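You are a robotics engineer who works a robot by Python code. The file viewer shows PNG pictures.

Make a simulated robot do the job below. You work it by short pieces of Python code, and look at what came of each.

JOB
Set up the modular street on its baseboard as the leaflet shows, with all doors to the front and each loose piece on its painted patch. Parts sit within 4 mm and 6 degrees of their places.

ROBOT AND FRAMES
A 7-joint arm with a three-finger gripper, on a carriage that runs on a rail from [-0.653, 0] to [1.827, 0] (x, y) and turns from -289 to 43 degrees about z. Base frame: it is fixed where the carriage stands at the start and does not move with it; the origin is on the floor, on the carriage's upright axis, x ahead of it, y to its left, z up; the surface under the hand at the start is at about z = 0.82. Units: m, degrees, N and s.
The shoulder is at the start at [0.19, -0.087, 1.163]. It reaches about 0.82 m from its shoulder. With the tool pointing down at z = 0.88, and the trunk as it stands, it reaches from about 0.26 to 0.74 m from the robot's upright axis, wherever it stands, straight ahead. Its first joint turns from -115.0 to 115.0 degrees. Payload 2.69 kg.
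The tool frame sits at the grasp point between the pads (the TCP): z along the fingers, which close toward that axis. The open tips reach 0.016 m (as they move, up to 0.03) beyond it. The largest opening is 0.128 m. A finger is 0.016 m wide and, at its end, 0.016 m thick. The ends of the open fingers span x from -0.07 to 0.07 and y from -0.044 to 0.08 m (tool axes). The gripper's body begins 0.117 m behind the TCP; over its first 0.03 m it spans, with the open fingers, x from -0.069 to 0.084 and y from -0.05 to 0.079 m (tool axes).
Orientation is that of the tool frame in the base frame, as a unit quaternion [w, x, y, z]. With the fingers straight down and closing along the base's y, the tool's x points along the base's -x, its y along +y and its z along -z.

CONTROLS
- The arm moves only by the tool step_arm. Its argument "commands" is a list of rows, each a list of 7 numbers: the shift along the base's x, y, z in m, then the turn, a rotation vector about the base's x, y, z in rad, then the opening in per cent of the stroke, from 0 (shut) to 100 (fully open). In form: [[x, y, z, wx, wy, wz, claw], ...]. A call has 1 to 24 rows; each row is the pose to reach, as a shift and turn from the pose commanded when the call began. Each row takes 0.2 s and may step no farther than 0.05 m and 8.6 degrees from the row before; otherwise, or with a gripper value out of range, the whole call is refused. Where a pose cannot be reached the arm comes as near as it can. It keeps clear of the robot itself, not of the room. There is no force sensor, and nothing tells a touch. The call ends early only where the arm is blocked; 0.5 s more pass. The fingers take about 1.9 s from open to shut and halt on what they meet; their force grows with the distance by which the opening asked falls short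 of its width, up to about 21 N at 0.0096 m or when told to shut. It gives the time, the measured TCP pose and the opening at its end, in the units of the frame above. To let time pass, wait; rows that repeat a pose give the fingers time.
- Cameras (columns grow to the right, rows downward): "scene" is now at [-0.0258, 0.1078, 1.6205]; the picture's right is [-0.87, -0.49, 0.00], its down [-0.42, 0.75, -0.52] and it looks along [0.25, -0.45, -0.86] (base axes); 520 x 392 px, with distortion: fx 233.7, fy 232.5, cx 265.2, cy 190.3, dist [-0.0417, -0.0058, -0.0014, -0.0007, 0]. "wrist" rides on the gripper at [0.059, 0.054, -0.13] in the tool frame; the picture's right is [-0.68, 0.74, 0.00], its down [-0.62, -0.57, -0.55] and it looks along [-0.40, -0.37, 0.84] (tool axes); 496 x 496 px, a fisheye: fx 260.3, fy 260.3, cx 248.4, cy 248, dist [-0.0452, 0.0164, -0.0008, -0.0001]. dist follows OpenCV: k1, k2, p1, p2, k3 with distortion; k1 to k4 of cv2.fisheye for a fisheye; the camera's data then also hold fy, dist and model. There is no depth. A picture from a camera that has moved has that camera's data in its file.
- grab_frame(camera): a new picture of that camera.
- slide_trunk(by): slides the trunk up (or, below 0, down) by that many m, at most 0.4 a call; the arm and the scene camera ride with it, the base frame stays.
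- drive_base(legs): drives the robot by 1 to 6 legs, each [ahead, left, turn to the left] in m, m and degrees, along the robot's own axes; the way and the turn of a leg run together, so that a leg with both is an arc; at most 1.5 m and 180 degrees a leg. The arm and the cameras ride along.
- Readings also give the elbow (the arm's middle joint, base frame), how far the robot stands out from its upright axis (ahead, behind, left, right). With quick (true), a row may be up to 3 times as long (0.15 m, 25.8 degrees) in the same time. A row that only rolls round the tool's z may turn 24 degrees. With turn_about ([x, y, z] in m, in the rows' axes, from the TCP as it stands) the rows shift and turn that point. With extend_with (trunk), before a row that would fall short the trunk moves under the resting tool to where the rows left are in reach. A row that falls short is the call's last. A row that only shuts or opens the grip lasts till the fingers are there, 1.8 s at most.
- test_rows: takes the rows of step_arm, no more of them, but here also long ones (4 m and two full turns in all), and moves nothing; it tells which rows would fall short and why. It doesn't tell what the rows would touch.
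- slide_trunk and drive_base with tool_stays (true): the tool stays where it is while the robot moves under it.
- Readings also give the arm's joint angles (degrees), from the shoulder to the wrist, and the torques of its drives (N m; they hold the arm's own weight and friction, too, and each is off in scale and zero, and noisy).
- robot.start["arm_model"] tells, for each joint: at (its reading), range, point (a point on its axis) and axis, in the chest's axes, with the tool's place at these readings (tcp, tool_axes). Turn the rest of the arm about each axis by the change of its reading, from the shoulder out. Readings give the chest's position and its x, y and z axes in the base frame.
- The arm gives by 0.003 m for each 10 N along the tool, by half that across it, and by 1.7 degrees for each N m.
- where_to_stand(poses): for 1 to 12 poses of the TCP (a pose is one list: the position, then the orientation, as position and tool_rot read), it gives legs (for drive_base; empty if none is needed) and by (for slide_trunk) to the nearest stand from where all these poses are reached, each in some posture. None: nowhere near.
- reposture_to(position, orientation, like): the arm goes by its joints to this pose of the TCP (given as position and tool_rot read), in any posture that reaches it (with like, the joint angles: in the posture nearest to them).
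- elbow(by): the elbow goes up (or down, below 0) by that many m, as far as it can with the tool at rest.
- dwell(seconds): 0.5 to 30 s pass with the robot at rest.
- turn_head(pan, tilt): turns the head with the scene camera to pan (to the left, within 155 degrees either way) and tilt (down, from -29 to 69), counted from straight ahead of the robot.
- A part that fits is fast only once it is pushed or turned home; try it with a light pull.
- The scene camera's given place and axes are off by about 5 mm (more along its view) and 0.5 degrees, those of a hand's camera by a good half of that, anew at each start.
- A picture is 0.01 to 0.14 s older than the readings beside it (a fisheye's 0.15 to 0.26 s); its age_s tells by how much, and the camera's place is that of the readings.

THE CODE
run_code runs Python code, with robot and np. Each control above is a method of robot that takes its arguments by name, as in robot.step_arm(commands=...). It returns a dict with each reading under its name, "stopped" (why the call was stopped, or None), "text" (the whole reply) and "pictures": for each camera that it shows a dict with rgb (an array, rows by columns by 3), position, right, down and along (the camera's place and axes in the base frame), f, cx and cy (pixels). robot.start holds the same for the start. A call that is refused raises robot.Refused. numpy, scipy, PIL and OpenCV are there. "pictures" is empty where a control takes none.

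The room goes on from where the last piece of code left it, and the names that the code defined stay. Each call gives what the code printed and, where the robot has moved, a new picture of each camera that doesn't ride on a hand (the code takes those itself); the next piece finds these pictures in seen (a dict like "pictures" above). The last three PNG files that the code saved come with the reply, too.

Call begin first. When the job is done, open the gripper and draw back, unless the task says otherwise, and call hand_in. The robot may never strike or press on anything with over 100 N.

Request:
begin()

```text
The code runs in /workdir/runs/start0.
t: 0.0
position: [0.5339, -0.2537, 1.1355]
tool_rot: [0.0, 0.0, 1.0, 0.0]
finger_gap: 0.1278
joint angles: [33.9, -8.0, 23.6, 78.9, -27.6, 92.6, -53.4]
joint torques: [0.82, -0.43, -15.21, -4.66, 0.08, 0.06, 0.24]
elbow: [0.3219, -0.1524, 1.4331]
trunk travel left (down, up): [-0.8, 0.19]
robot x, y, heading: [-0.0017, 0.0007, -0.0]
stands out: [2.037, 0.863, 0.227, 0.312]
chest position: [-0.0004, -0.0011, 1.1824]
chest axes: [[1.0, 0.0, 0.0], [0.0, 1.0, 0.0], [0.0, 0.0, 1.0]]
head pan, tilt: [-60.6, 58.8]
at 0 s; pictures: scene
```

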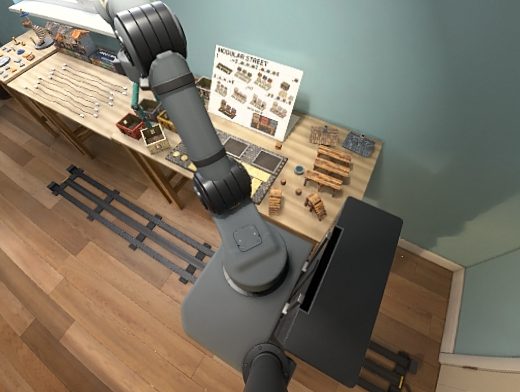

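```python
import json
from PIL import Image
s=robot.start
for k,v in s.items():
    if k!='pictures': print(k, v)
for k,v in s['pictures'].items():
    print(k,{a:b for a,b in v.items() if a!='rgb'})
r=robot.grab_frame(camera='wrist')
print(r['text'])
w=r['pictures']['wrist']
print({a:b for a,b in w.items() if a!='rgb'})
Image.fromarray(w['rgb']).resize((992,992),Image.LANCZOS).save('w.png')
Image.fromarray(s['pictures']['scene']['rgb']).resize((1560,1176),Image.LANCZOS).save('s.png')
```

```text
stopped None
text t: 0.0
position: [0.5339, -0.2537, 1.1355]
tool_rot: [0.0, 0.0, 1.0, 0.0]
finger_gap: 0.1278
joint angles: [33.9, -8.0, 23.6, 78.9, -27.6, 92.6, -53.4]
joint torques: [0.82, -0.43, -15.21, -4.66, 0.08, 0.06, 0.24]
elbow: [0.3219, -0.1524, 1.4331]
trunk travel left (down, up): [-0.8, 0.19]
robot x, y, heading: [-0.0017, 0.0007, -0.0]
stands out: [2.037, 0.863, 0.227, 0.312]
chest position: [-0.0004, -0.0011, 1.1824]
chest axes: [[1.0, 0.0, 0.0], [0.0, 1.0, 0.0], [0.0, 0.0, 1.0]]
head pan, tilt: [-60.6, 58.8]
t 0.0
position [0.5339, -0.2537, 1.1355]
tool_rot [0.0, 0.0, 1.0, 0.0]
finger_gap 0.1278
joint angles [33.9, -8.0, 23.6, 78.9, -27.6, 92.6, -53.4]
joint torques [0.82, -0.43, -15.21, -4.66, 0.08, 0.06, 0.24]
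elbow [0.3219, -0.1524, 1.4331]
trunk travel left (down, up) [-0.8, 0.19]
robot x, y, heading [-0.0017, 0.0007, -0.0]
stands out [2.037, 0.863, 0.227, 0.312]
chest position [-0.0004, -0.0011, 1.1824]
chest axes [[1.0, 0.0, 0.0], [0.0, 1.0, 0.0], [0.0, 0.0, 1.0]]
head pan, tilt [-60.6, 58.8]
arm_model {'at': [33.86, -8.05, 23.59, 78.88, -27.63, 92.62, -53.45], 'range': [[-112.0, 112.0], [-135.0, 135.0], [-18.0, 155.0], [2.0, 147.0], [-164.0, 164.0], [-164.0, 164.0], [-172.0, 172.0]], 'point': [[0.06, 0.0, -0.1], [0.1904, -0.0875, -0.02], [0.1904, -0.0875, 0.0], [0.3228, -0.1515, 0.2492], [0.3952, -0.1865, 0.2673], [0.5345, -0.2539, 0.2331], [0.5345, -0.2539, 0.1631]], 'axis': [[0.0, 0.0, -1.0], [0.0, 0.0, -1.0], [0.4353, 0.9003, 0.0], [0.4353, 0.9003, 0.0], [0.879, -0.4251, -0.2159], [0.6956, 0.5158, -0.5001], [0.0, 0.0001, -1.0]], 'slides': [False, False, False, False, False, False, False], 'tcp': [0.5345, -0.2539, -0.0469], 'tool_axes': [[-1.0, 0.0, 0.0], [0.0, 1.0, 0.0001], [0.0, 0.0001, -1.0]]}
scene {'position': array([-0.0258,  0.1078,  1.6205]), 'right': array([-0.8715, -0.4904,  0.    ]), 'down': array([-0.4194,  0.7453, -0.5182]), 'along': array([ 0.2542, -0.4516, -0.8552]), 'f': 233.7, 'cx': 265.2, 'cy': 190.3, 'fy': 232.5, 'dist': array([-0.0417, -0.0058, -0.0014, -0.0007,  0.    ]), 'model': 'radial', 'age_s': 0.09}
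wrist {'position': array([ 0.476 , -0.1991,  1.2672]), 'right': array([ 0.6758,  0.7371, -0.0011]), 'down': array([ 0.6166, -0.5644,  0.5487]), 'along': array([ 0.4038, -0.3715, -0.836 ]), 'f': 260.3, 'cx': 248.4, 'cy': 248.0, 'fy': 260.3, 'dist': array([-0.0452,  0.0164, -0.0008, -0.0001]), 'model': 'fisheye', 'age_s': 0.163}
taken
{'position': array([ 0.476 , -0.1991,  1.2672]), 'right': array([ 0.6758,  0.7371, -0.0011]), 'down': array([ 0.6166, -0.5644,  0.5487]), 'along': array([ 0.4038, -0.3715, -0.836 ]), 'f': 260.3, 'cx': 248.4, 'cy': 248.0, 'fy': 260.3, 'dist': array([-0.0452,  0.0164, -0.0008, -0.0001]), 'model': 'fisheye', 'age_s': 0.163}
at 0 s; pictures: w.png, s.png
```

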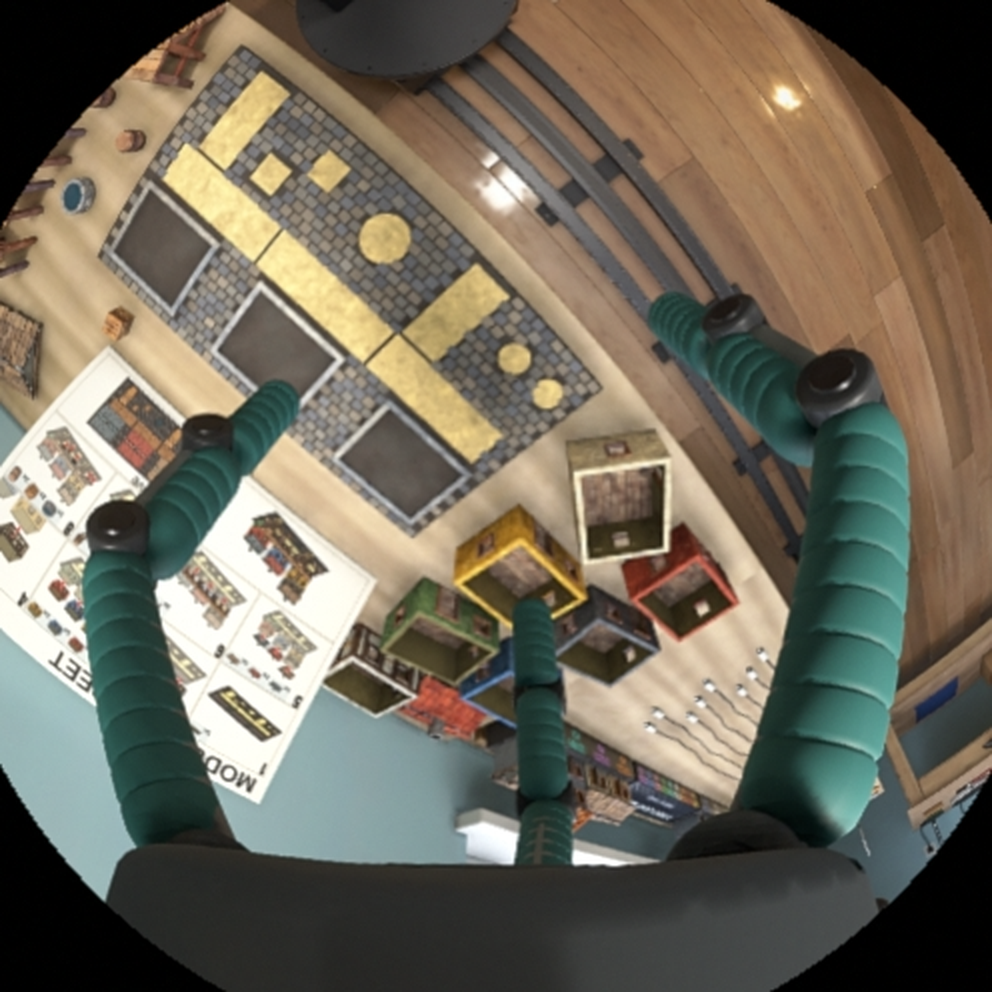

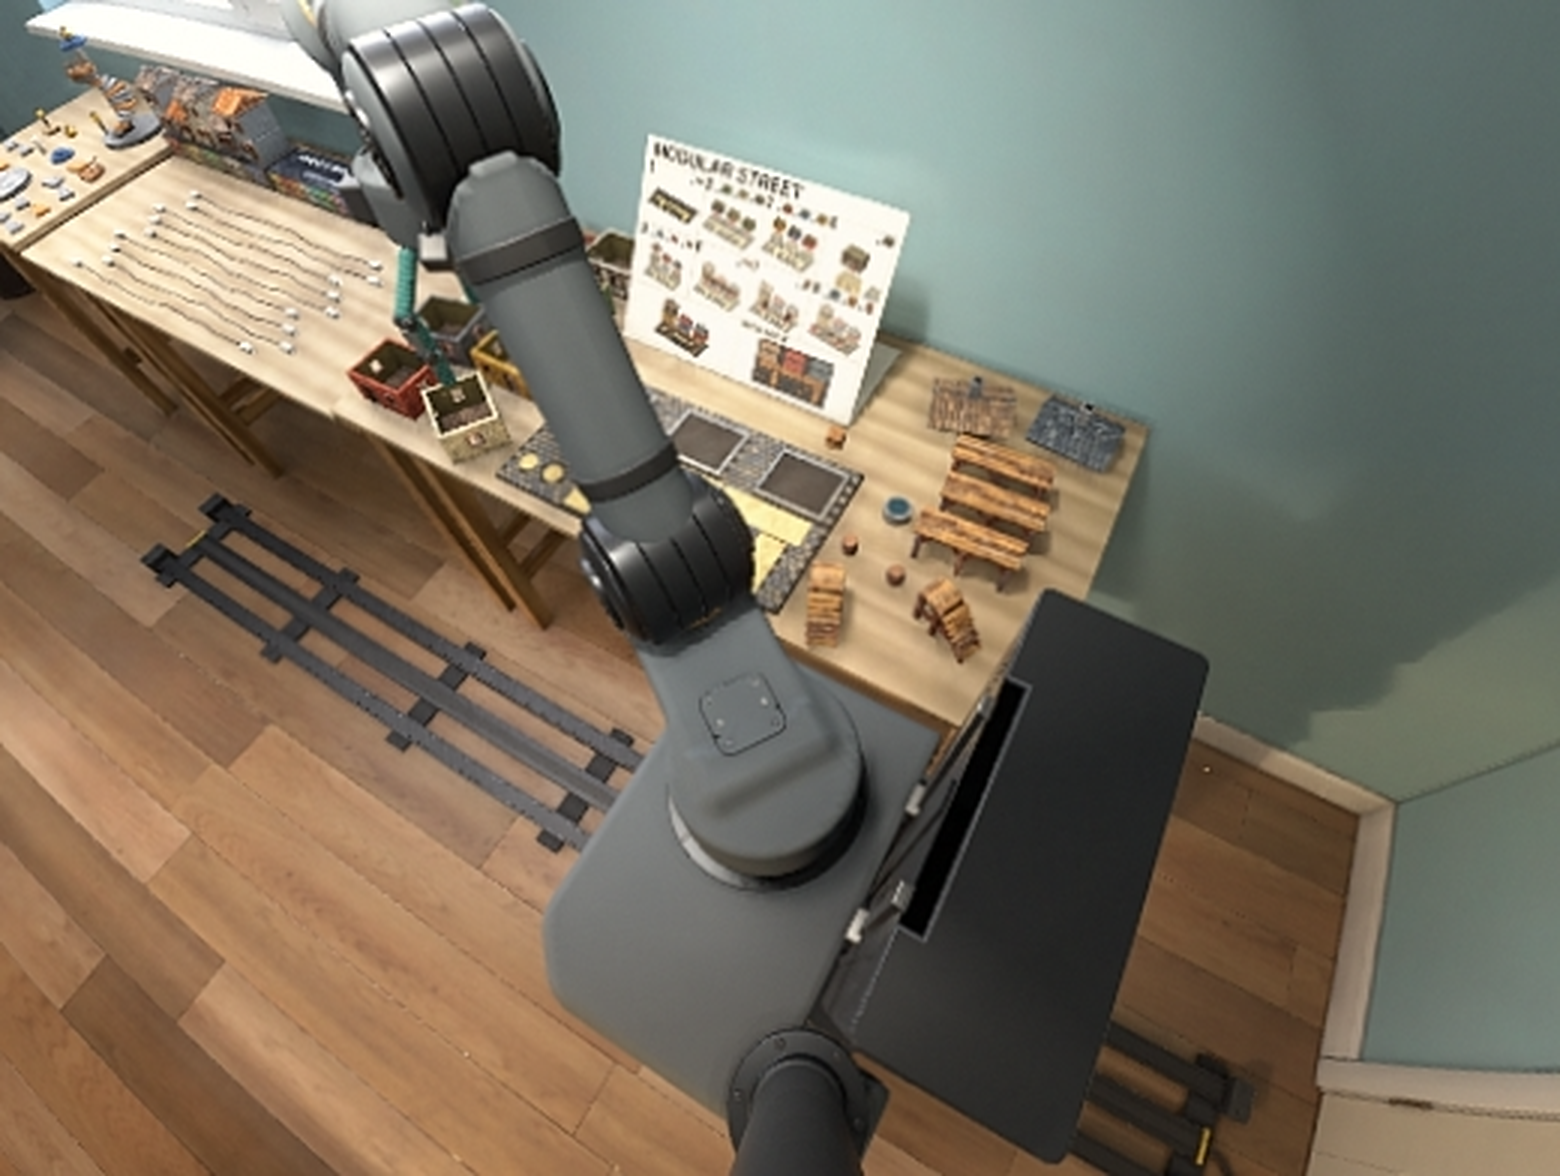

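```python
lib = r'''
import numpy as np, cv2, pickle
from PIL import Image, ImageDraw
from scipy.spatial.transform import Rotation as Rot
np.set_printoptions(precision=4,suppress=True,linewidth=150)
def camR(c): return np.array([c['right'],c['down'],c['along']]).T
def KK(c): return np.array([[c['f'],0,c['cx']],[0,c['fy'],c['cy']],[0,0,1.]])
def proj(c,P):
    P=np.atleast_2d(np.array(P,float)); Q=(P-np.array(c['position']))@camR(c)
    d=c['dist']
    if c['model']=='fisheye':
        r=np.hypot(Q[:,0],Q[:,1])+1e-12; th=np.arctan2(r,Q[:,2])
        td=th*(1+d[0]*th**2+d[1]*th**4+d[2]*th**6+d[3]*th**8)
        return np.c_[c['f']*td*Q[:,0]/r+c['cx'],c['fy']*td*Q[:,1]/r+c['cy']]
    x=Q[:,0]/Q[:,2];y=Q[:,1]/Q[:,2];r2=x*x+y*y
    k=1+d[0]*r2+d[1]*r2**2+d[4]*r2**3
    xd=x*k+2*d[2]*x*y+d[3]*(r2+2*x*x); yd=y*k+d[2]*(r2+2*y*y)+2*d[3]*x*y
    o=np.c_[c['f']*xd+c['cx'],c['fy']*yd+c['cy']]
    o[(Q[:,2]<=0)|(r2>3.5)]=-1e4
    return o
def ray(c,uv):
    uv=np.atleast_2d(np.array(uv,float)); d=c['dist']
    if c['model']=='fisheye':
        x=(uv[:,0]-c['cx'])/c['f'];y=(uv[:,1]-c['cy'])/c['fy'];td=np.hypot(x,y)+1e-12;th=td.copy()
        for i in range(20): th=td/(1+d[0]*th**2+d[1]*th**4+d[2]*th**6+d[3]*th**8)
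        v=np.c_[np.sin(th)*x/td,np.sin(th)*y/td,np.cos(th)]
    else:
        n=cv2.undistortPoints(uv.reshape(-1,1,2),KK(c),np.array(d)).reshape(-1,2)
        v=np.c_[n,np.ones(len(n))]; v/=np.linalg.norm(v,axis=1)[:,None]
    return v@camR(c).T
def onz(c,uv,z):
    v=ray(c,uv);p=np.array(c['position']);return p+v*((z-p[2])/v[:,2])[:,None]
def tri(obs):
    A=np.zeros((3,3));b=np.zeros(3)
    for c,uv in obs:
        v=ray(c,uv)[0];M=np.eye(3)-np.outer(v,v);A+=M;b+=M@np.array(c['position'])
    p=np.linalg.solve(A,b)
    return p,[np.round(proj(c,p)[0]-np.array(uv),1) for c,uv in obs]
def q2R(q): return Rot.from_quat([q[1],q[2],q[3],q[0]]).as_matrix()
def R2q(R):
    q=Rot.from_matrix(R).as_quat();return [float(q[3]),float(q[0]),float(q[1]),float(q[2])]
def planeview(c,o,ex,ey,W,H,res):
    j,i=np.meshgrid(np.arange(W),np.arange(H))
    P=np.array(o)+res*(j.reshape(-1,1)*np.array(ex)+i.reshape(-1,1)*np.array(ey))
    uv=proj(c,P).astype(np.float32)
    return cv2.remap(c['rgb'],uv[:,0].reshape(H,W),uv[:,1].reshape(H,W),cv2.INTER_CUBIC)
def save(a,n,s=1):
    im=Image.fromarray(a)
    if s!=1: im=im.resize((int(im.width*s),int(im.height*s)),Image.LANCZOS)
    im.save(n)
def crop(c,u0,v0,u1,v1,s,n):
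    save(np.ascontiguousarray(c['rgb'][v0:v1,u0:u1]),n,s)
'''
open('lib.py','w').write(lib); exec(lib)
sc=robot.start['pictures']['scene']
for n,uv in dict(bNW=(600,388),bNE=(520,10)).items(): pass
for n,uv in dict(b1=(245,45),b2=(602,388),b3=(412,535),b4=(100,255),leafL=(375,578),leafR=(110,347),cream=(620,500),red=(680,585)).items():
    print(n,onz(w,np.array(uv)/2,0.82))
for n,uv in dict(b1=(775,612),b2=(497,473),b4=(862,478),leafL=(622,335),leafR=(850,425),tabc=(1148,427),tabf=(960,725),roof=(1075,435)).items():
    print(n,onz(sc,np.array(uv)/3,0.82))
print(tri([(w,(245/2,45/2)),(sc,(775/3,612/3))]))
print(tri([(w,(602/2,388/2)),(sc,(497/3,473/3))]))
print(tri([(w,(100/2,255/2)),(sc,(862/3,478/3))]))
print(tri([(w,(110/2,347/2)),(sc,(850/3,425/3))]))
print(tri([(w,(375/2,578/2)),(sc,(622/3,335/3))]))
print(tri([(w,(260/2,803/2)),(sc,(650/3,135/3))]))
```

```text
b1 [[ 0.1947 -0.2412  0.82  ]]
b2 [[ 0.6695 -0.2444  0.82  ]]
b3 [[ 0.667  -0.5008  0.82  ]]
b4 [[ 0.1918 -0.4997  0.82  ]]
leafL [[ 0.6802 -0.583   0.82  ]]
leafR [[ 0.2617 -0.5786  0.82  ]]
cream [[ 0.7835 -0.3054  0.82  ]]
red [[ 0.9424 -0.3196  0.82  ]]
b1 [[ 0.2047 -0.2476  0.82  ]]
b2 [[ 0.6778 -0.2468  0.82  ]]
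b4 [[ 0.2058 -0.5005  0.82  ]]
leafL [[ 0.698  -0.5795  0.82  ]]
leafR [[ 0.2683 -0.5846  0.82  ]]
tabc [[-0.1356 -0.8105  0.82  ]]
tabf [[-0.0626 -0.2235  0.82  ]]
roof [[-0.0406 -0.7368  0.82  ]]
(array([ 0.2016, -0.2411,  0.8321]), [array([-0.6,  0.3]), array([-0.2,  0.2])])
(array([ 0.6646, -0.2418,  0.8337]), [array([ 0.8, -0. ]), array([ 0.4, -0.1])])
(array([ 0.2015, -0.4893,  0.8352]), [array([ 0. , -0.1]), array([ 0. , -0.1])])
(array([ 0.2648, -0.5745,  0.8282]), [array([-0.7,  0.7]), array([-0.2,  0.5])])
(array([ 0.6597, -0.5439,  0.8635]), [array([ 0.3, -0.6]), array([ 0. , -0.3])])
(array([ 0.6761, -0.7117,  1.0934]), [array([0.2, 1.3]), array([0.3, 0.7])])
at 0 s; pictures: none, as the robot has not moved
```

```python
lib2=r'''
class S: pass
st=S(); st.p=np.array(robot.start['position']); st.R=q2R(robot.start['tool_rot']); st.g=100.; st.r=robot.start; st.mp=st.p.copy(); st.mR=st.R.copy()
CAMP=np.array([0.059,0.054,-0.13])
def upd(r,sync=False):
    st.r=r; st.mp=np.array(r['position']); st.mR=q2R(r['tool_rot'])
    if sync: st.p=st.mp.copy(); st.R=st.mR.copy()
def show():
    r=st.r
    print('t',r['t'],'p',st.mp,'cmd-meas mm',np.round((st.p-st.mp)*1e3,1),'rot',np.round(np.degrees(Rot.from_matrix(st.R@st.mR.T).as_rotvec()),1),'gap',r['finger_gap'],'q',r['joint angles'],'stop',r['stopped'])
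def plan(p,R,g,step,astep,p0,R0,g0):
    rv=Rot.from_matrix(R@R0.T).as_rotvec()
    n=int(max(1,np.ceil(np.linalg.norm(p-p0)/step),np.ceil(np.degrees(np.linalg.norm(rv))/astep)))
    return [(p0+(p-p0)*k/n,Rot.from_rotvec(rv*k/n).as_matrix()@R0,g) for k in range(1,n+1)]
def torows(ws):
    return [[*map(float,p-st.p),*map(float,Rot.from_matrix(R@st.R.T).as_rotvec()),float(g)] for p,R,g in ws]
def run(ws,**kw):
    while ws:
        ch=ws[:24]
        # keep each call's turn well under half a turn
        for i,(p,R,g) in enumerate(ch):
            if np.degrees(Rot.from_matrix(R@st.R.T).magnitude())>150: ch=ch[:i];break
        ws=ws[len(ch):]
        r=robot.step_arm(commands=torows(ch),**kw)
        st.p,st.R,st.g=ch[-1][0].copy(),ch[-1][1].copy(),ch[-1][2]
        upd(r)
        err=np.linalg.norm(st.p-st.mp); ae=np.degrees(Rot.from_matrix(st.R@st.mR.T).magnitude())
        if r['stopped'] or err>0.012 or ae>5:
            print('!! STOP',r['stopped'],err,ae); print(r['text']); upd(r,True); raise RuntimeError('stopped')
    return r
def mv(p=None,R=None,g=None,step=0.04,astep=7.5,d=None,test=True,**kw):
    p=st.p.copy() if p is None else np.array(p,float)
    if d is not None: p=p+np.array(d,float)
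    R=st.R if R is None else R; g=st.g if g is None else g
    return run(plan(p,R,g,step,astep,st.p,st.R,st.g),**kw)
def tst(p,R,step=0.3,astep=40):
    r=robot.test_rows(commands=torows(plan(np.array(p,float),R,st.g,step,astep,st.p,st.R,st.g))); print(r['text']); return r
def Rz(a): return Rot.from_euler('z',a,degrees=True).as_matrix()
def Rx(a): return Rot.from_euler('x',a,degrees=True).as_matrix()
def Ry(a): return Rot.from_euler('y',a,degrees=True).as_matrix()
R0=np.diag([-1.,1,-1])
def Rd(a): return Rz(a)@R0     # lone finger at bearing 90+a
frames={}
def snap(name,s=2,cam='wrist',keep=True):
    r=robot.grab_frame(camera=cam); c=r['pictures'][cam]; c['tp']=st.mp.copy(); c['tR']=st.mR.copy(); c['gap']=st.r['finger_gap']; c['base']=st.r['robot x, y, heading']
    frames[name]=c
    pickle.dump(c,open('fr_%s.pkl'%name,'wb'))
    if s: save(c['rgb'],name+'.png',s)
    return c
'''
open('lib2.py','w').write(lib2); exec(lib2)
CR=st.R.T@camR(w); print(CR, st.R.T@(w['position']-st.p))
def campose(cp,along,up):
    z=np.array(along,float);z/=np.linalg.norm(z);y=-np.array(up,float);y-=z*(y@z);y/=np.linalg.norm(y);x=np.cross(y,z)
    R=np.array([x,y,z]).T@CR.T
    return np.array(cp)-R@CAMP,R
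n=np.array([0,0.9,0.435]); ctr=np.array([0.47,-0.645,0.955])
for up in [(0,0,1),(0,0,-1),(1,0,0),(-1,0,0)]:
    p,R=campose(ctr+0.27*n,-n,up); print(up,p,R[:,2],np.degrees(Rot.from_matrix(R@st.R.T).as_rotvec())); tst(p,R)
```

```text
[[-0.6758 -0.6166 -0.4038]
 [ 0.7371 -0.5644 -0.3715]
 [ 0.0011 -0.5487  0.836 ]] [ 0.0579  0.0546 -0.1317]
(0, 0, 1) [ 0.4698 -0.5413  1.0101] [-0.0011 -0.9915  0.1302] [-46.7801 106.4952  93.3736]
every row is in reach
(0, 0, -1) [ 0.4702 -0.5374  1.002 ] [ 0.0011 -0.5139 -0.8578] [-29.0899 -12.8666 -46.2832]
every row is in reach
(1, 0, 0) [ 0.4745 -0.5395  1.0062] [ 0.5487 -0.7532 -0.3628] [  5.8997 -80.2611 -99.9482]
every row is in reach
(-1, 0, 0) [ 0.4655 -0.5393  1.0059] [-0.5487 -0.7522 -0.3648] [-47.2558  50.2215  18.6499]
every row is in reach
at 0 s; pictures: scene
```

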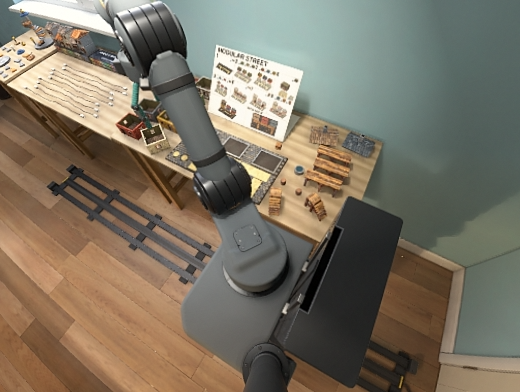

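```python
CAMP=np.array([0.0579,0.0546,-0.1317])
p,R=campose(ctr+0.28*n,-n,(0,0,-1))
mv(p,R); show()
c=snap('leaf1',0)
def leafview(c,name,res=0.0003,x0=0.69,s0=0.0,W=1450,H=1050):
    top=np.array([0.69,-0.7117,1.0934]); bot=np.array([0.69,-0.578,0.822]); ey=(bot-top)/np.linalg.norm(bot-top)
    o=top+np.array([x0-0.69,0,0])+ey*(s0-0.005)
    save(planeview(c,o,(-1,0,0),ey,W,H,res),name)
leafview(c,'l1.png')
save(c['rgb'],'w.png',2)
```

```text
t 2.1 p [ 0.4707 -0.5293  1.0054] cmd-meas mm [-1.7  0.4 -0.7] rot [-0.4  0.2 -0.1] gap 0.1278 q [32.5, 15.0, 40.7, 91.6, -50.7, 35.9, 23.8] stop None
at 2 s; pictures: scene, l1.png, w.png
```

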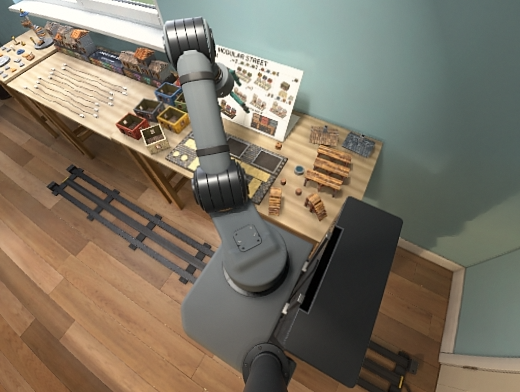

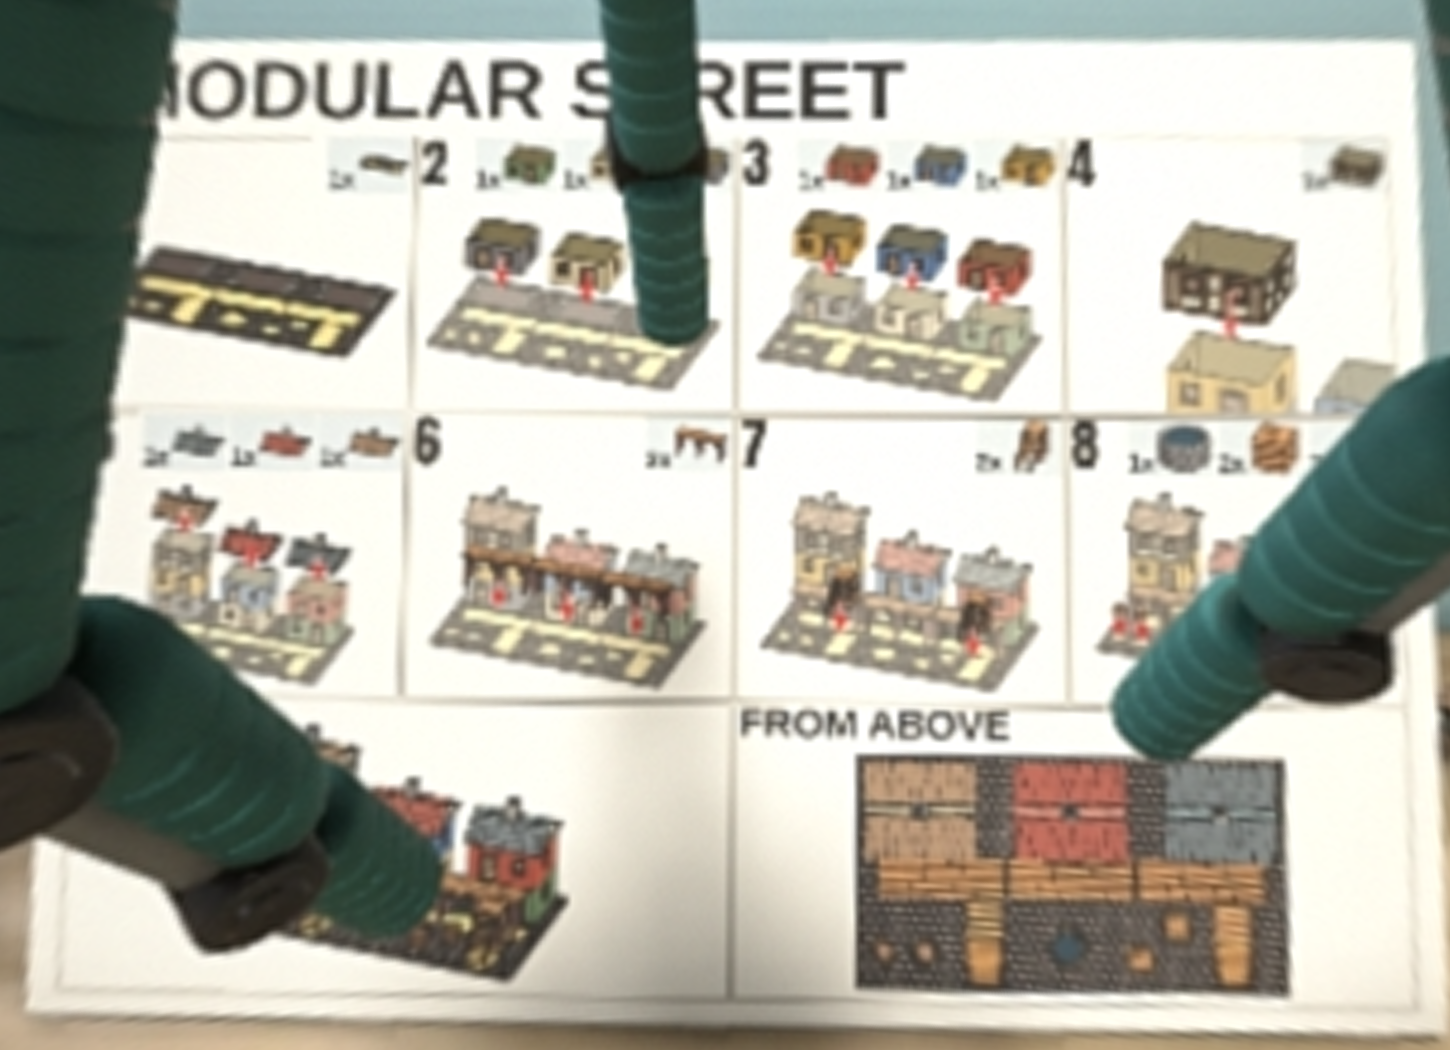

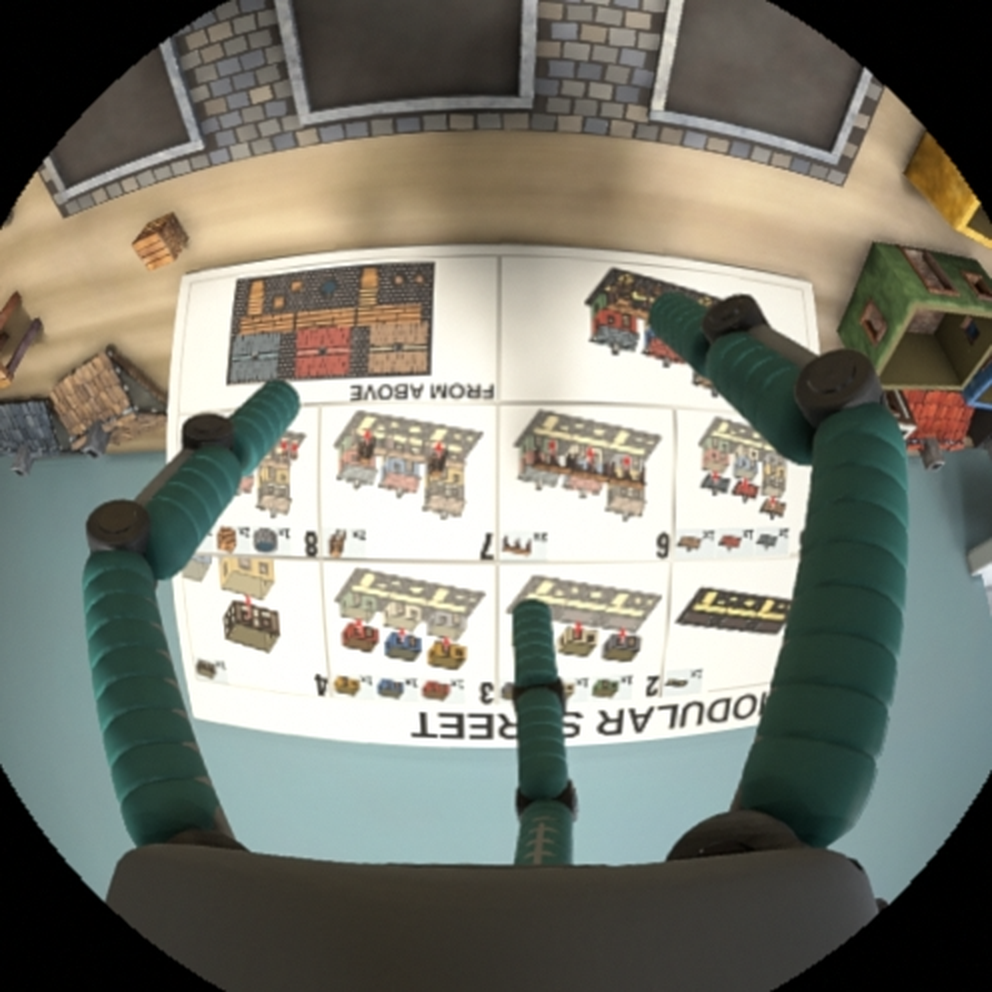

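```python
ey=np.array([0,0.435,-0.9])
for nm,dx,ds in [('leaf2',0.11,-0.06),('leaf3',-0.11,-0.06)]:
    p,R=campose(ctr+np.array([dx,0,0])+ds*ey+0.25*n,-n,(0,0,-1))
    mv(p,R); show(); robot.dwell(seconds=0.5)
    c=snap(nm,0)
leafview(frames['leaf2'],'l1.png',res=0.00022,x0=0.70,s0=0.02,W=1150,H=1300)
leafview(frames['leaf3'],'l2.png',res=0.00022,x0=0.50,s0=0.02,W=1150,H=1300)
```

```text
t 3.6 p [ 0.5735 -0.5775  1.044 ] cmd-meas mm [ 5.5 -4.5  1.7] rot [0.  0.  0.1] gap 0.1278 q [40.0, 0.3, 71.4, 16.0, -49.3, 86.6, -14.9] stop None
t 6.3 p [ 0.3515 -0.5803  1.0408] cmd-meas mm [ 7.5 -1.7  4.9] rot [-0.   0.1 -0.2] gap 0.1278 q [42.6, 19.5, 30.3, 101.8, -42.8, 27.7, 8.3] stop None
at 7 s; pictures: scene, l1.png, l2.png
```

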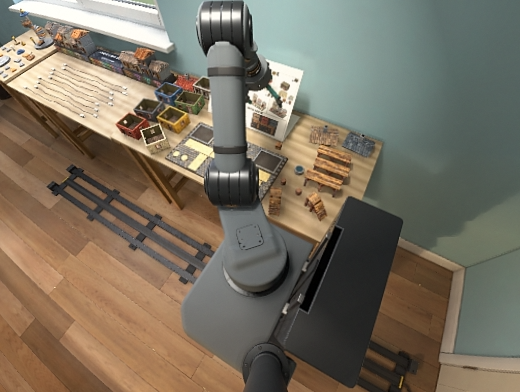

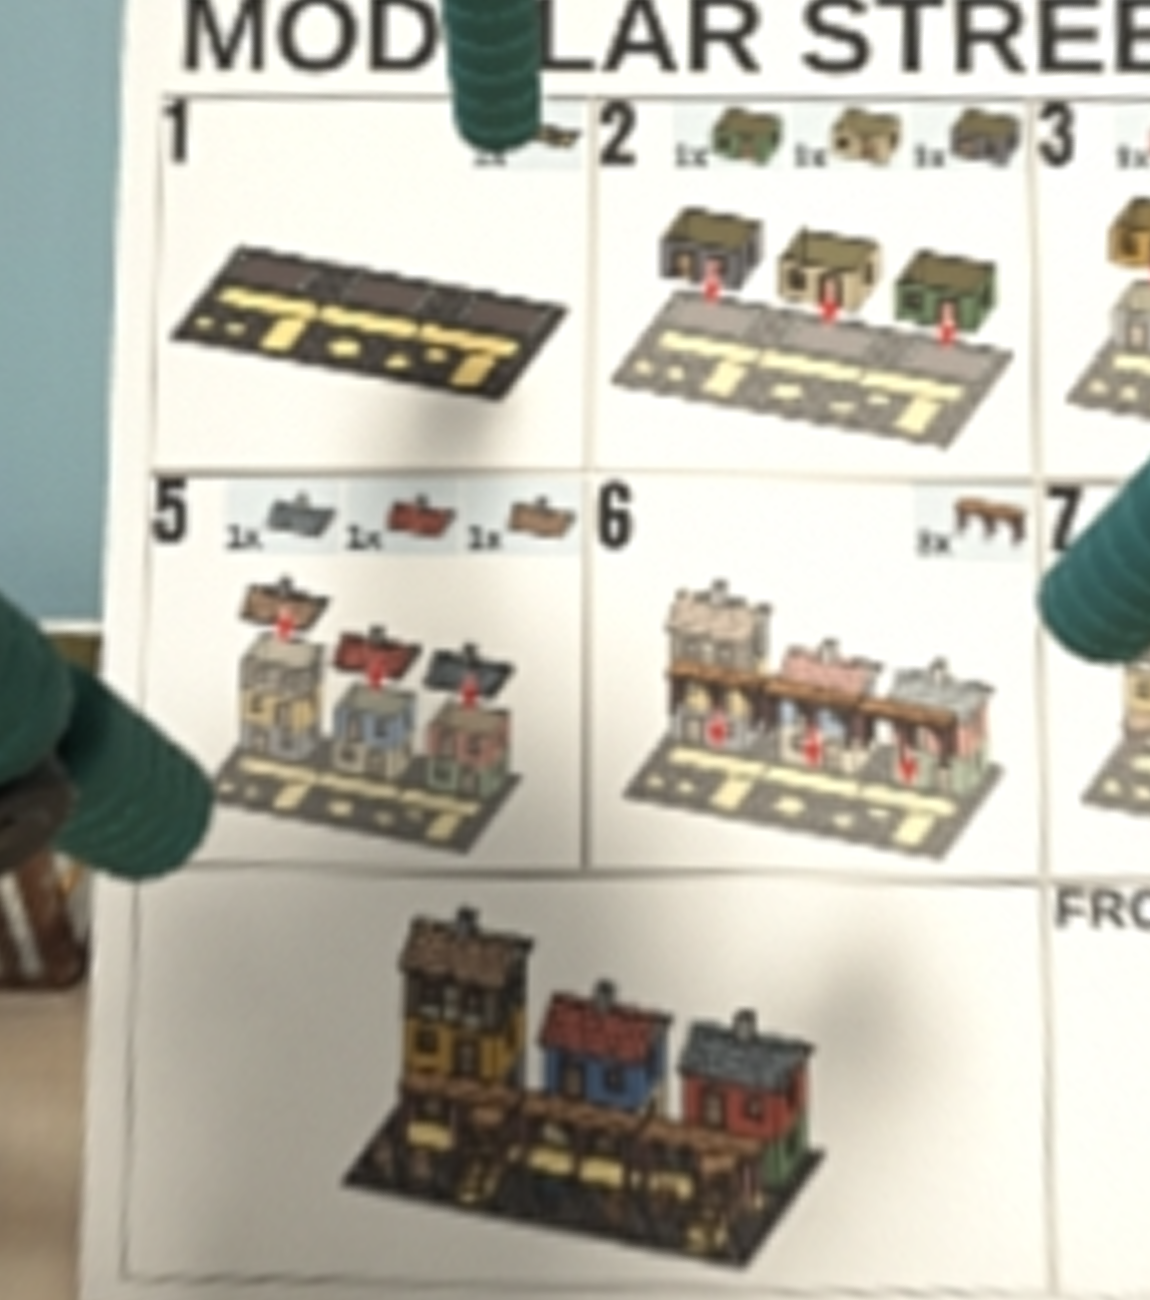

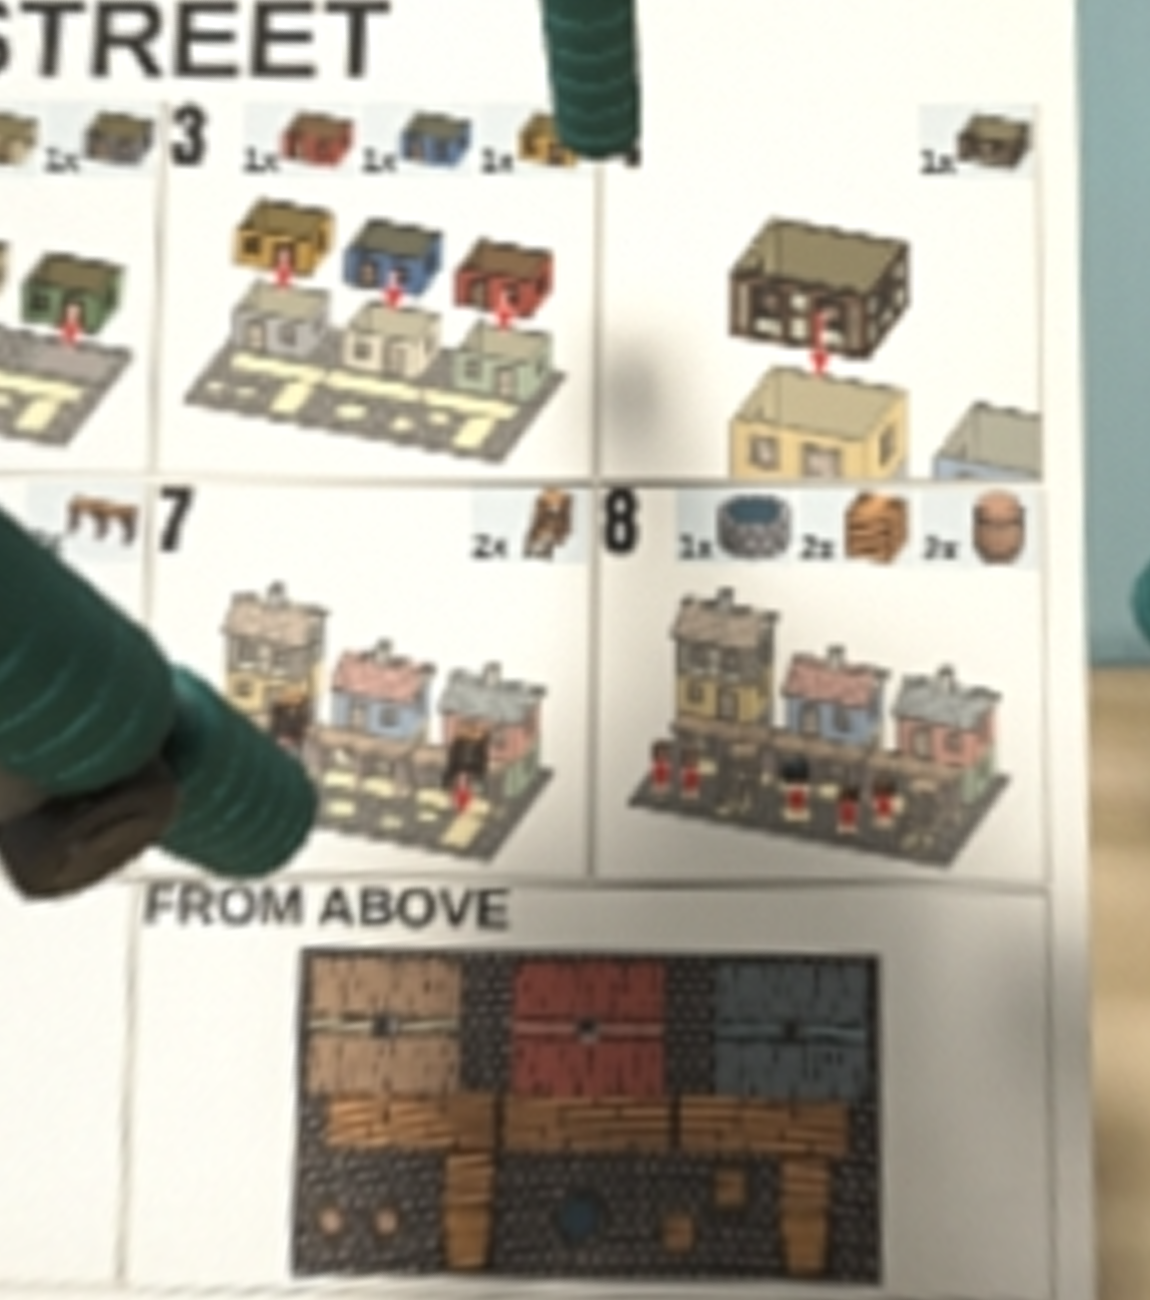

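```python
r=robot.dwell(seconds=0.5); upd(r); show(); print(r['text'])
mv(d=(0,0.08,0.04)); show()
r=robot.dwell(seconds=1); upd(r); show()
r=robot.step_arm(commands=[[0,0,0,0,0,0,100]]); upd(r); show()
print(r['text'])
```

```text
t 7.3 p [ 0.3515 -0.5806  1.041 ] cmd-meas mm [ 7.5 -1.4  4.7] rot [ 0.1  0.1 -0. ] gap 0.1278 q [42.6, 19.4, 30.4, 101.6, -42.9, 28.0, 8.3] stop None
t: 7.3
position: [0.3515, -0.5806, 1.041]
tool_rot: [0.109, 0.388, 0.882, -0.244]
finger_gap: 0.1278
joint angles: [42.6, 19.4, 30.4, 101.6, -42.9, 28.0, 8.3]
joint torques: [0.81, -0.35, -16.65, -5.07, -0.34, -0.56, 0.19]
elbow: [0.2585, -0.2608, 1.4146]
trunk travel left (down, up): [-0.8, 0.19]
robot x, y, heading: [-0.0017, 0.0007, -0.0]
stands out: [2.037, 0.863, 0.227, 0.656]
chest position: [-0.0013, -0.0007, 1.1821]
chest axes: [[1.0, 0.0, 0.0], [0.0, 1.0, 0.0], [0.0, 0.0, 1.0]]
head pan, tilt: [-60.6, 58.8]
t 8.3 p [ 0.3515 -0.4979  1.0837] cmd-meas mm [ 7.5 -4.1  2. ] rot [ 0.3  0.1 -0.1] gap 0.1278 q [35.5, 22.7, 15.3, 115.9, -45.1, 30.5, 12.0] stop None
t 9.3 p [ 0.3511 -0.4983  1.0835] cmd-meas mm [ 7.9 -3.7  2.2] rot [0.1 0.1 0.1] gap 0.1278 q [35.7, 22.5, 15.3, 115.7, -44.7, 30.9, 11.5] stop None
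t 9.5 p [ 0.3511 -0.4981  1.0836] cmd-meas mm [ 7.9 -3.9  2.1] rot [0.1 0.1 0.1] gap 0.1278 q [35.7, 22.5, 15.3, 115.7, -44.7, 30.9, 11.5] stop None
t: 9.5
position: [0.3511, -0.4981, 1.0836]
tool_rot: [0.109, 0.389, 0.882, -0.244]
finger_gap: 0.1278
joint angles: [35.7, 22.5, 15.3, 115.7, -44.7, 30.9, 11.5]
joint torques: [0.7, -0.69, -12.7, -4.95, -0.38, -0.52, 0.17]
elbow: [0.2471, -0.1879, 1.449]
joints allow a turn about the tool's z of: [190.0, -200.0]
trunk travel left (down, up): [-0.8, 0.19]
robot x, y, heading: [-0.0017, 0.0007, -0.0]
stands out: [2.037, 0.863, 0.227, 0.574]
chest position: [-0.0013, -0.0006, 1.1821]
chest axes: [[1.0, 0.0, 0.0], [0.0, 1.0, -0.0001], [0.0, 0.0001, 1.0]]
head pan, tilt: [-60.6, 58.8]
at 10 s; pictures: scene
```

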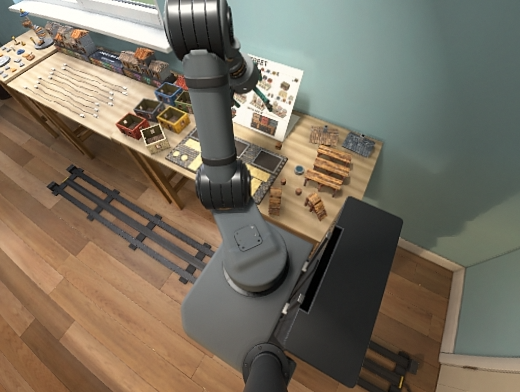

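```python
upd(r,True)
STD=('t:','position:','tool_rot:','finger_gap:','joint angles:','joint torques:','elbow:','trunk travel','robot x','stands out','chest ','head pan','joints allow')
def extra(r):
    e=[l for l in r['text'].split('\n') if l.strip() and not l.startswith(STD)]
    if e: print('   >>',' | '.join(e))
    return e
def run(ws,sync=True,**kw):
    while ws:
        ch=ws[:24]
        for i,(p,R,g) in enumerate(ch):
            if np.degrees(Rot.from_matrix(R@st.R.T).magnitude())>150: ch=ch[:i];break
        ws=ws[len(ch):]
        r=robot.step_arm(commands=torows(ch),**kw)
        st.p,st.R,st.g=ch[-1][0].copy(),ch[-1][1].copy(),ch[-1][2]
        upd(r); extra(r)
        err=np.linalg.norm(st.p-st.mp); ae=np.degrees(Rot.from_matrix(st.R@st.mR.T).magnitude())
        if r['stopped'] or err>0.008 or ae>4:
            print('!! STOP',r['stopped'],err,ae); print(r['text']); upd(r,True); raise RuntimeError('stopped')
    return r
def base(): return st.r['robot x, y, heading']
def drive(legs,**kw):
    r=robot.drive_base(legs=legs,**kw); upd(r,True); extra(r); print('base',base(),r['stopped']); return r
mv((0.42,-0.30,1.15),Rd(-20)); show()
mv((0.46,-0.05,1.17),Rd(0)); show()
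drive([[0.3,0,0]]); drive([[0,0,-90]]); show(); print(st.r['text'])
r=robot.turn_head(pan=0,tilt=58); upd(r)
```

```text
t 11.2 p [ 0.4176 -0.3006  1.1494] cmd-meas mm [2.4 0.6 0.6] rot [ 0.   0.  -0.3] gap 0.1278 q [39.4, 1.0, 8.4, 97.9, -25.6, 87.5, -46.3] stop None
t 13.0 p [ 0.4582 -0.0482  1.167 ] cmd-meas mm [ 1.8 -1.8  3. ] rot [ 0.3 -0.5 -0.1] gap 0.1278 q [12.6, -9.5, -4.3, 108.7, -27.1, 90.5, -29.9] stop None
base [0.3024, -0.0016, 0.3] None
base [0.2992, 0.0004, -90.0] None
t 19.4 p [ 0.249  -0.4589  1.1662] cmd-meas mm [0. 0. 0.] rot [0. 0. 0.] gap 0.1278 q [13.0, -9.5, -4.3, 108.7, -26.7, 90.4, -30.3] stop None
t: 19.4
position: [0.249, -0.4589, 1.1662]
tool_rot: [-0.001, 0.709, 0.705, 0.002]
finger_gap: 0.1278
joint angles: [13.0, -9.5, -4.3, 108.7, -26.7, 90.4, -30.3]
joint torques: [0.19, -0.91, -6.99, -4.65, -0.01, 0.13, 0.19]
elbow: [0.2627, -0.2273, 1.4717]
trunk travel left (down, up): [-0.799, 0.191]
robot x, y, heading: [0.2992, 0.0004, -90.0]
stands out: [0.54, 0.219, 1.736, 1.165]
chest position: [0.301, -0.0001, 1.1827]
chest axes: [[-0.0055, -1.0, 0.0], [1.0, -0.0055, 0.0003], [-0.0003, 0.0, 1.0]]
head pan, tilt: [-60.6, 58.8]
at 21 s; pictures: scene
```

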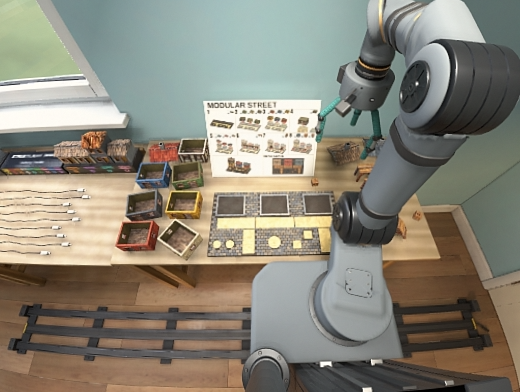

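```python
save(seen['scene']['rgb'],'s.png',3); frames['sc1']=seen['scene']
for d in [(0.05,0,0),(0,0,0),(0,0.05,0),(0,0,0),(0,0,-0.05),(0,0,0),(0.05,0,0),(0.001,0,0),(0.001,0,0),(0.001,0,0)]:
    mv(d=d); show()
```

```text
t 22.0 p [ 0.2987 -0.4584  1.167 ] cmd-meas mm [ 0.3 -0.5 -0.8] rot [-0.  -0.3 -0. ] gap 0.1278 q [6.3, -10.6, -4.8, 109.3, -27.0, 90.5, -22.4] stop None
t 22.3 p [ 0.2989 -0.4585  1.167 ] cmd-meas mm [ 0.1 -0.4 -0.8] rot [-0.  -0.2 -0.1] gap 0.1278 q [6.4, -10.6, -4.8, 109.3, -26.8, 90.4, -22.6] stop None
t 23.1 p [ 0.2997 -0.4094  1.1676] cmd-meas mm [-0.7  0.5 -1.4] rot [ 0.3 -0.2 -0.1] gap 0.1278 q [6.4, -11.6, -15.1, 118.7, -27.1, 91.1, -21.9] stop None
t 23.3 p [ 0.2996 -0.4093  1.1675] cmd-meas mm [-0.6  0.4 -1.3] rot [ 0.1 -0.1 -0.1] gap 0.1278 q [6.4, -11.6, -14.8, 118.5, -27.2, 91.3, -22.0] stop None
t 24.2 p [ 0.2996 -0.4075  1.1176] cmd-meas mm [-0.6 -1.4 -1.4] rot [-0.1 -0.2 -0. ] gap 0.1278 q [5.5, -9.9, -13.0, 129.4, -21.2, 75.4, -16.7] stop None
t 24.4 p [ 0.2996 -0.4075  1.1179] cmd-meas mm [-0.6 -1.4 -1.7] rot [-0.  -0.2 -0.2] gap 0.1278 q [5.5, -9.9, -13.1, 129.4, -21.2, 75.4, -16.8] stop None
t 25.3 p [ 0.3495 -0.4081  1.1184] cmd-meas mm [-0.5 -0.8 -2.2] rot [-0.  -0.3 -0. ] gap 0.1278 q [-2.5, -10.5, -12.3, 128.6, -21.3, 75.4, -8.0] stop None
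t 25.8 p [ 0.3507 -0.4089  1.1181] cmd-meas mm [-0.7  0.  -1.9] rot [-0.1 -0.1 -0. ] gap 0.1278 q [-2.6, -10.5, -12.3, 128.7, -21.1, 75.3, -8.1] stop None
t 26.1 p [ 0.3508 -0.4089  1.1181] cmd-meas mm [ 0.2  0.  -1.9] rot [-0.  -0.2 -0.2] gap 0.1278 q [-2.6, -10.5, -12.3, 128.6, -21.1, 75.3, -8.1] stop None
t 26.5 p [ 0.3529 -0.4094  1.1169] cmd-meas mm [-0.9  0.5 -0.7] rot [-0.1 -0.1 -0. ] gap 0.1278 q [-2.7, -10.5, -12.1, 128.8, -21.0, 75.0, -7.8] stop None
at 27 s; pictures: scene, s.png
```

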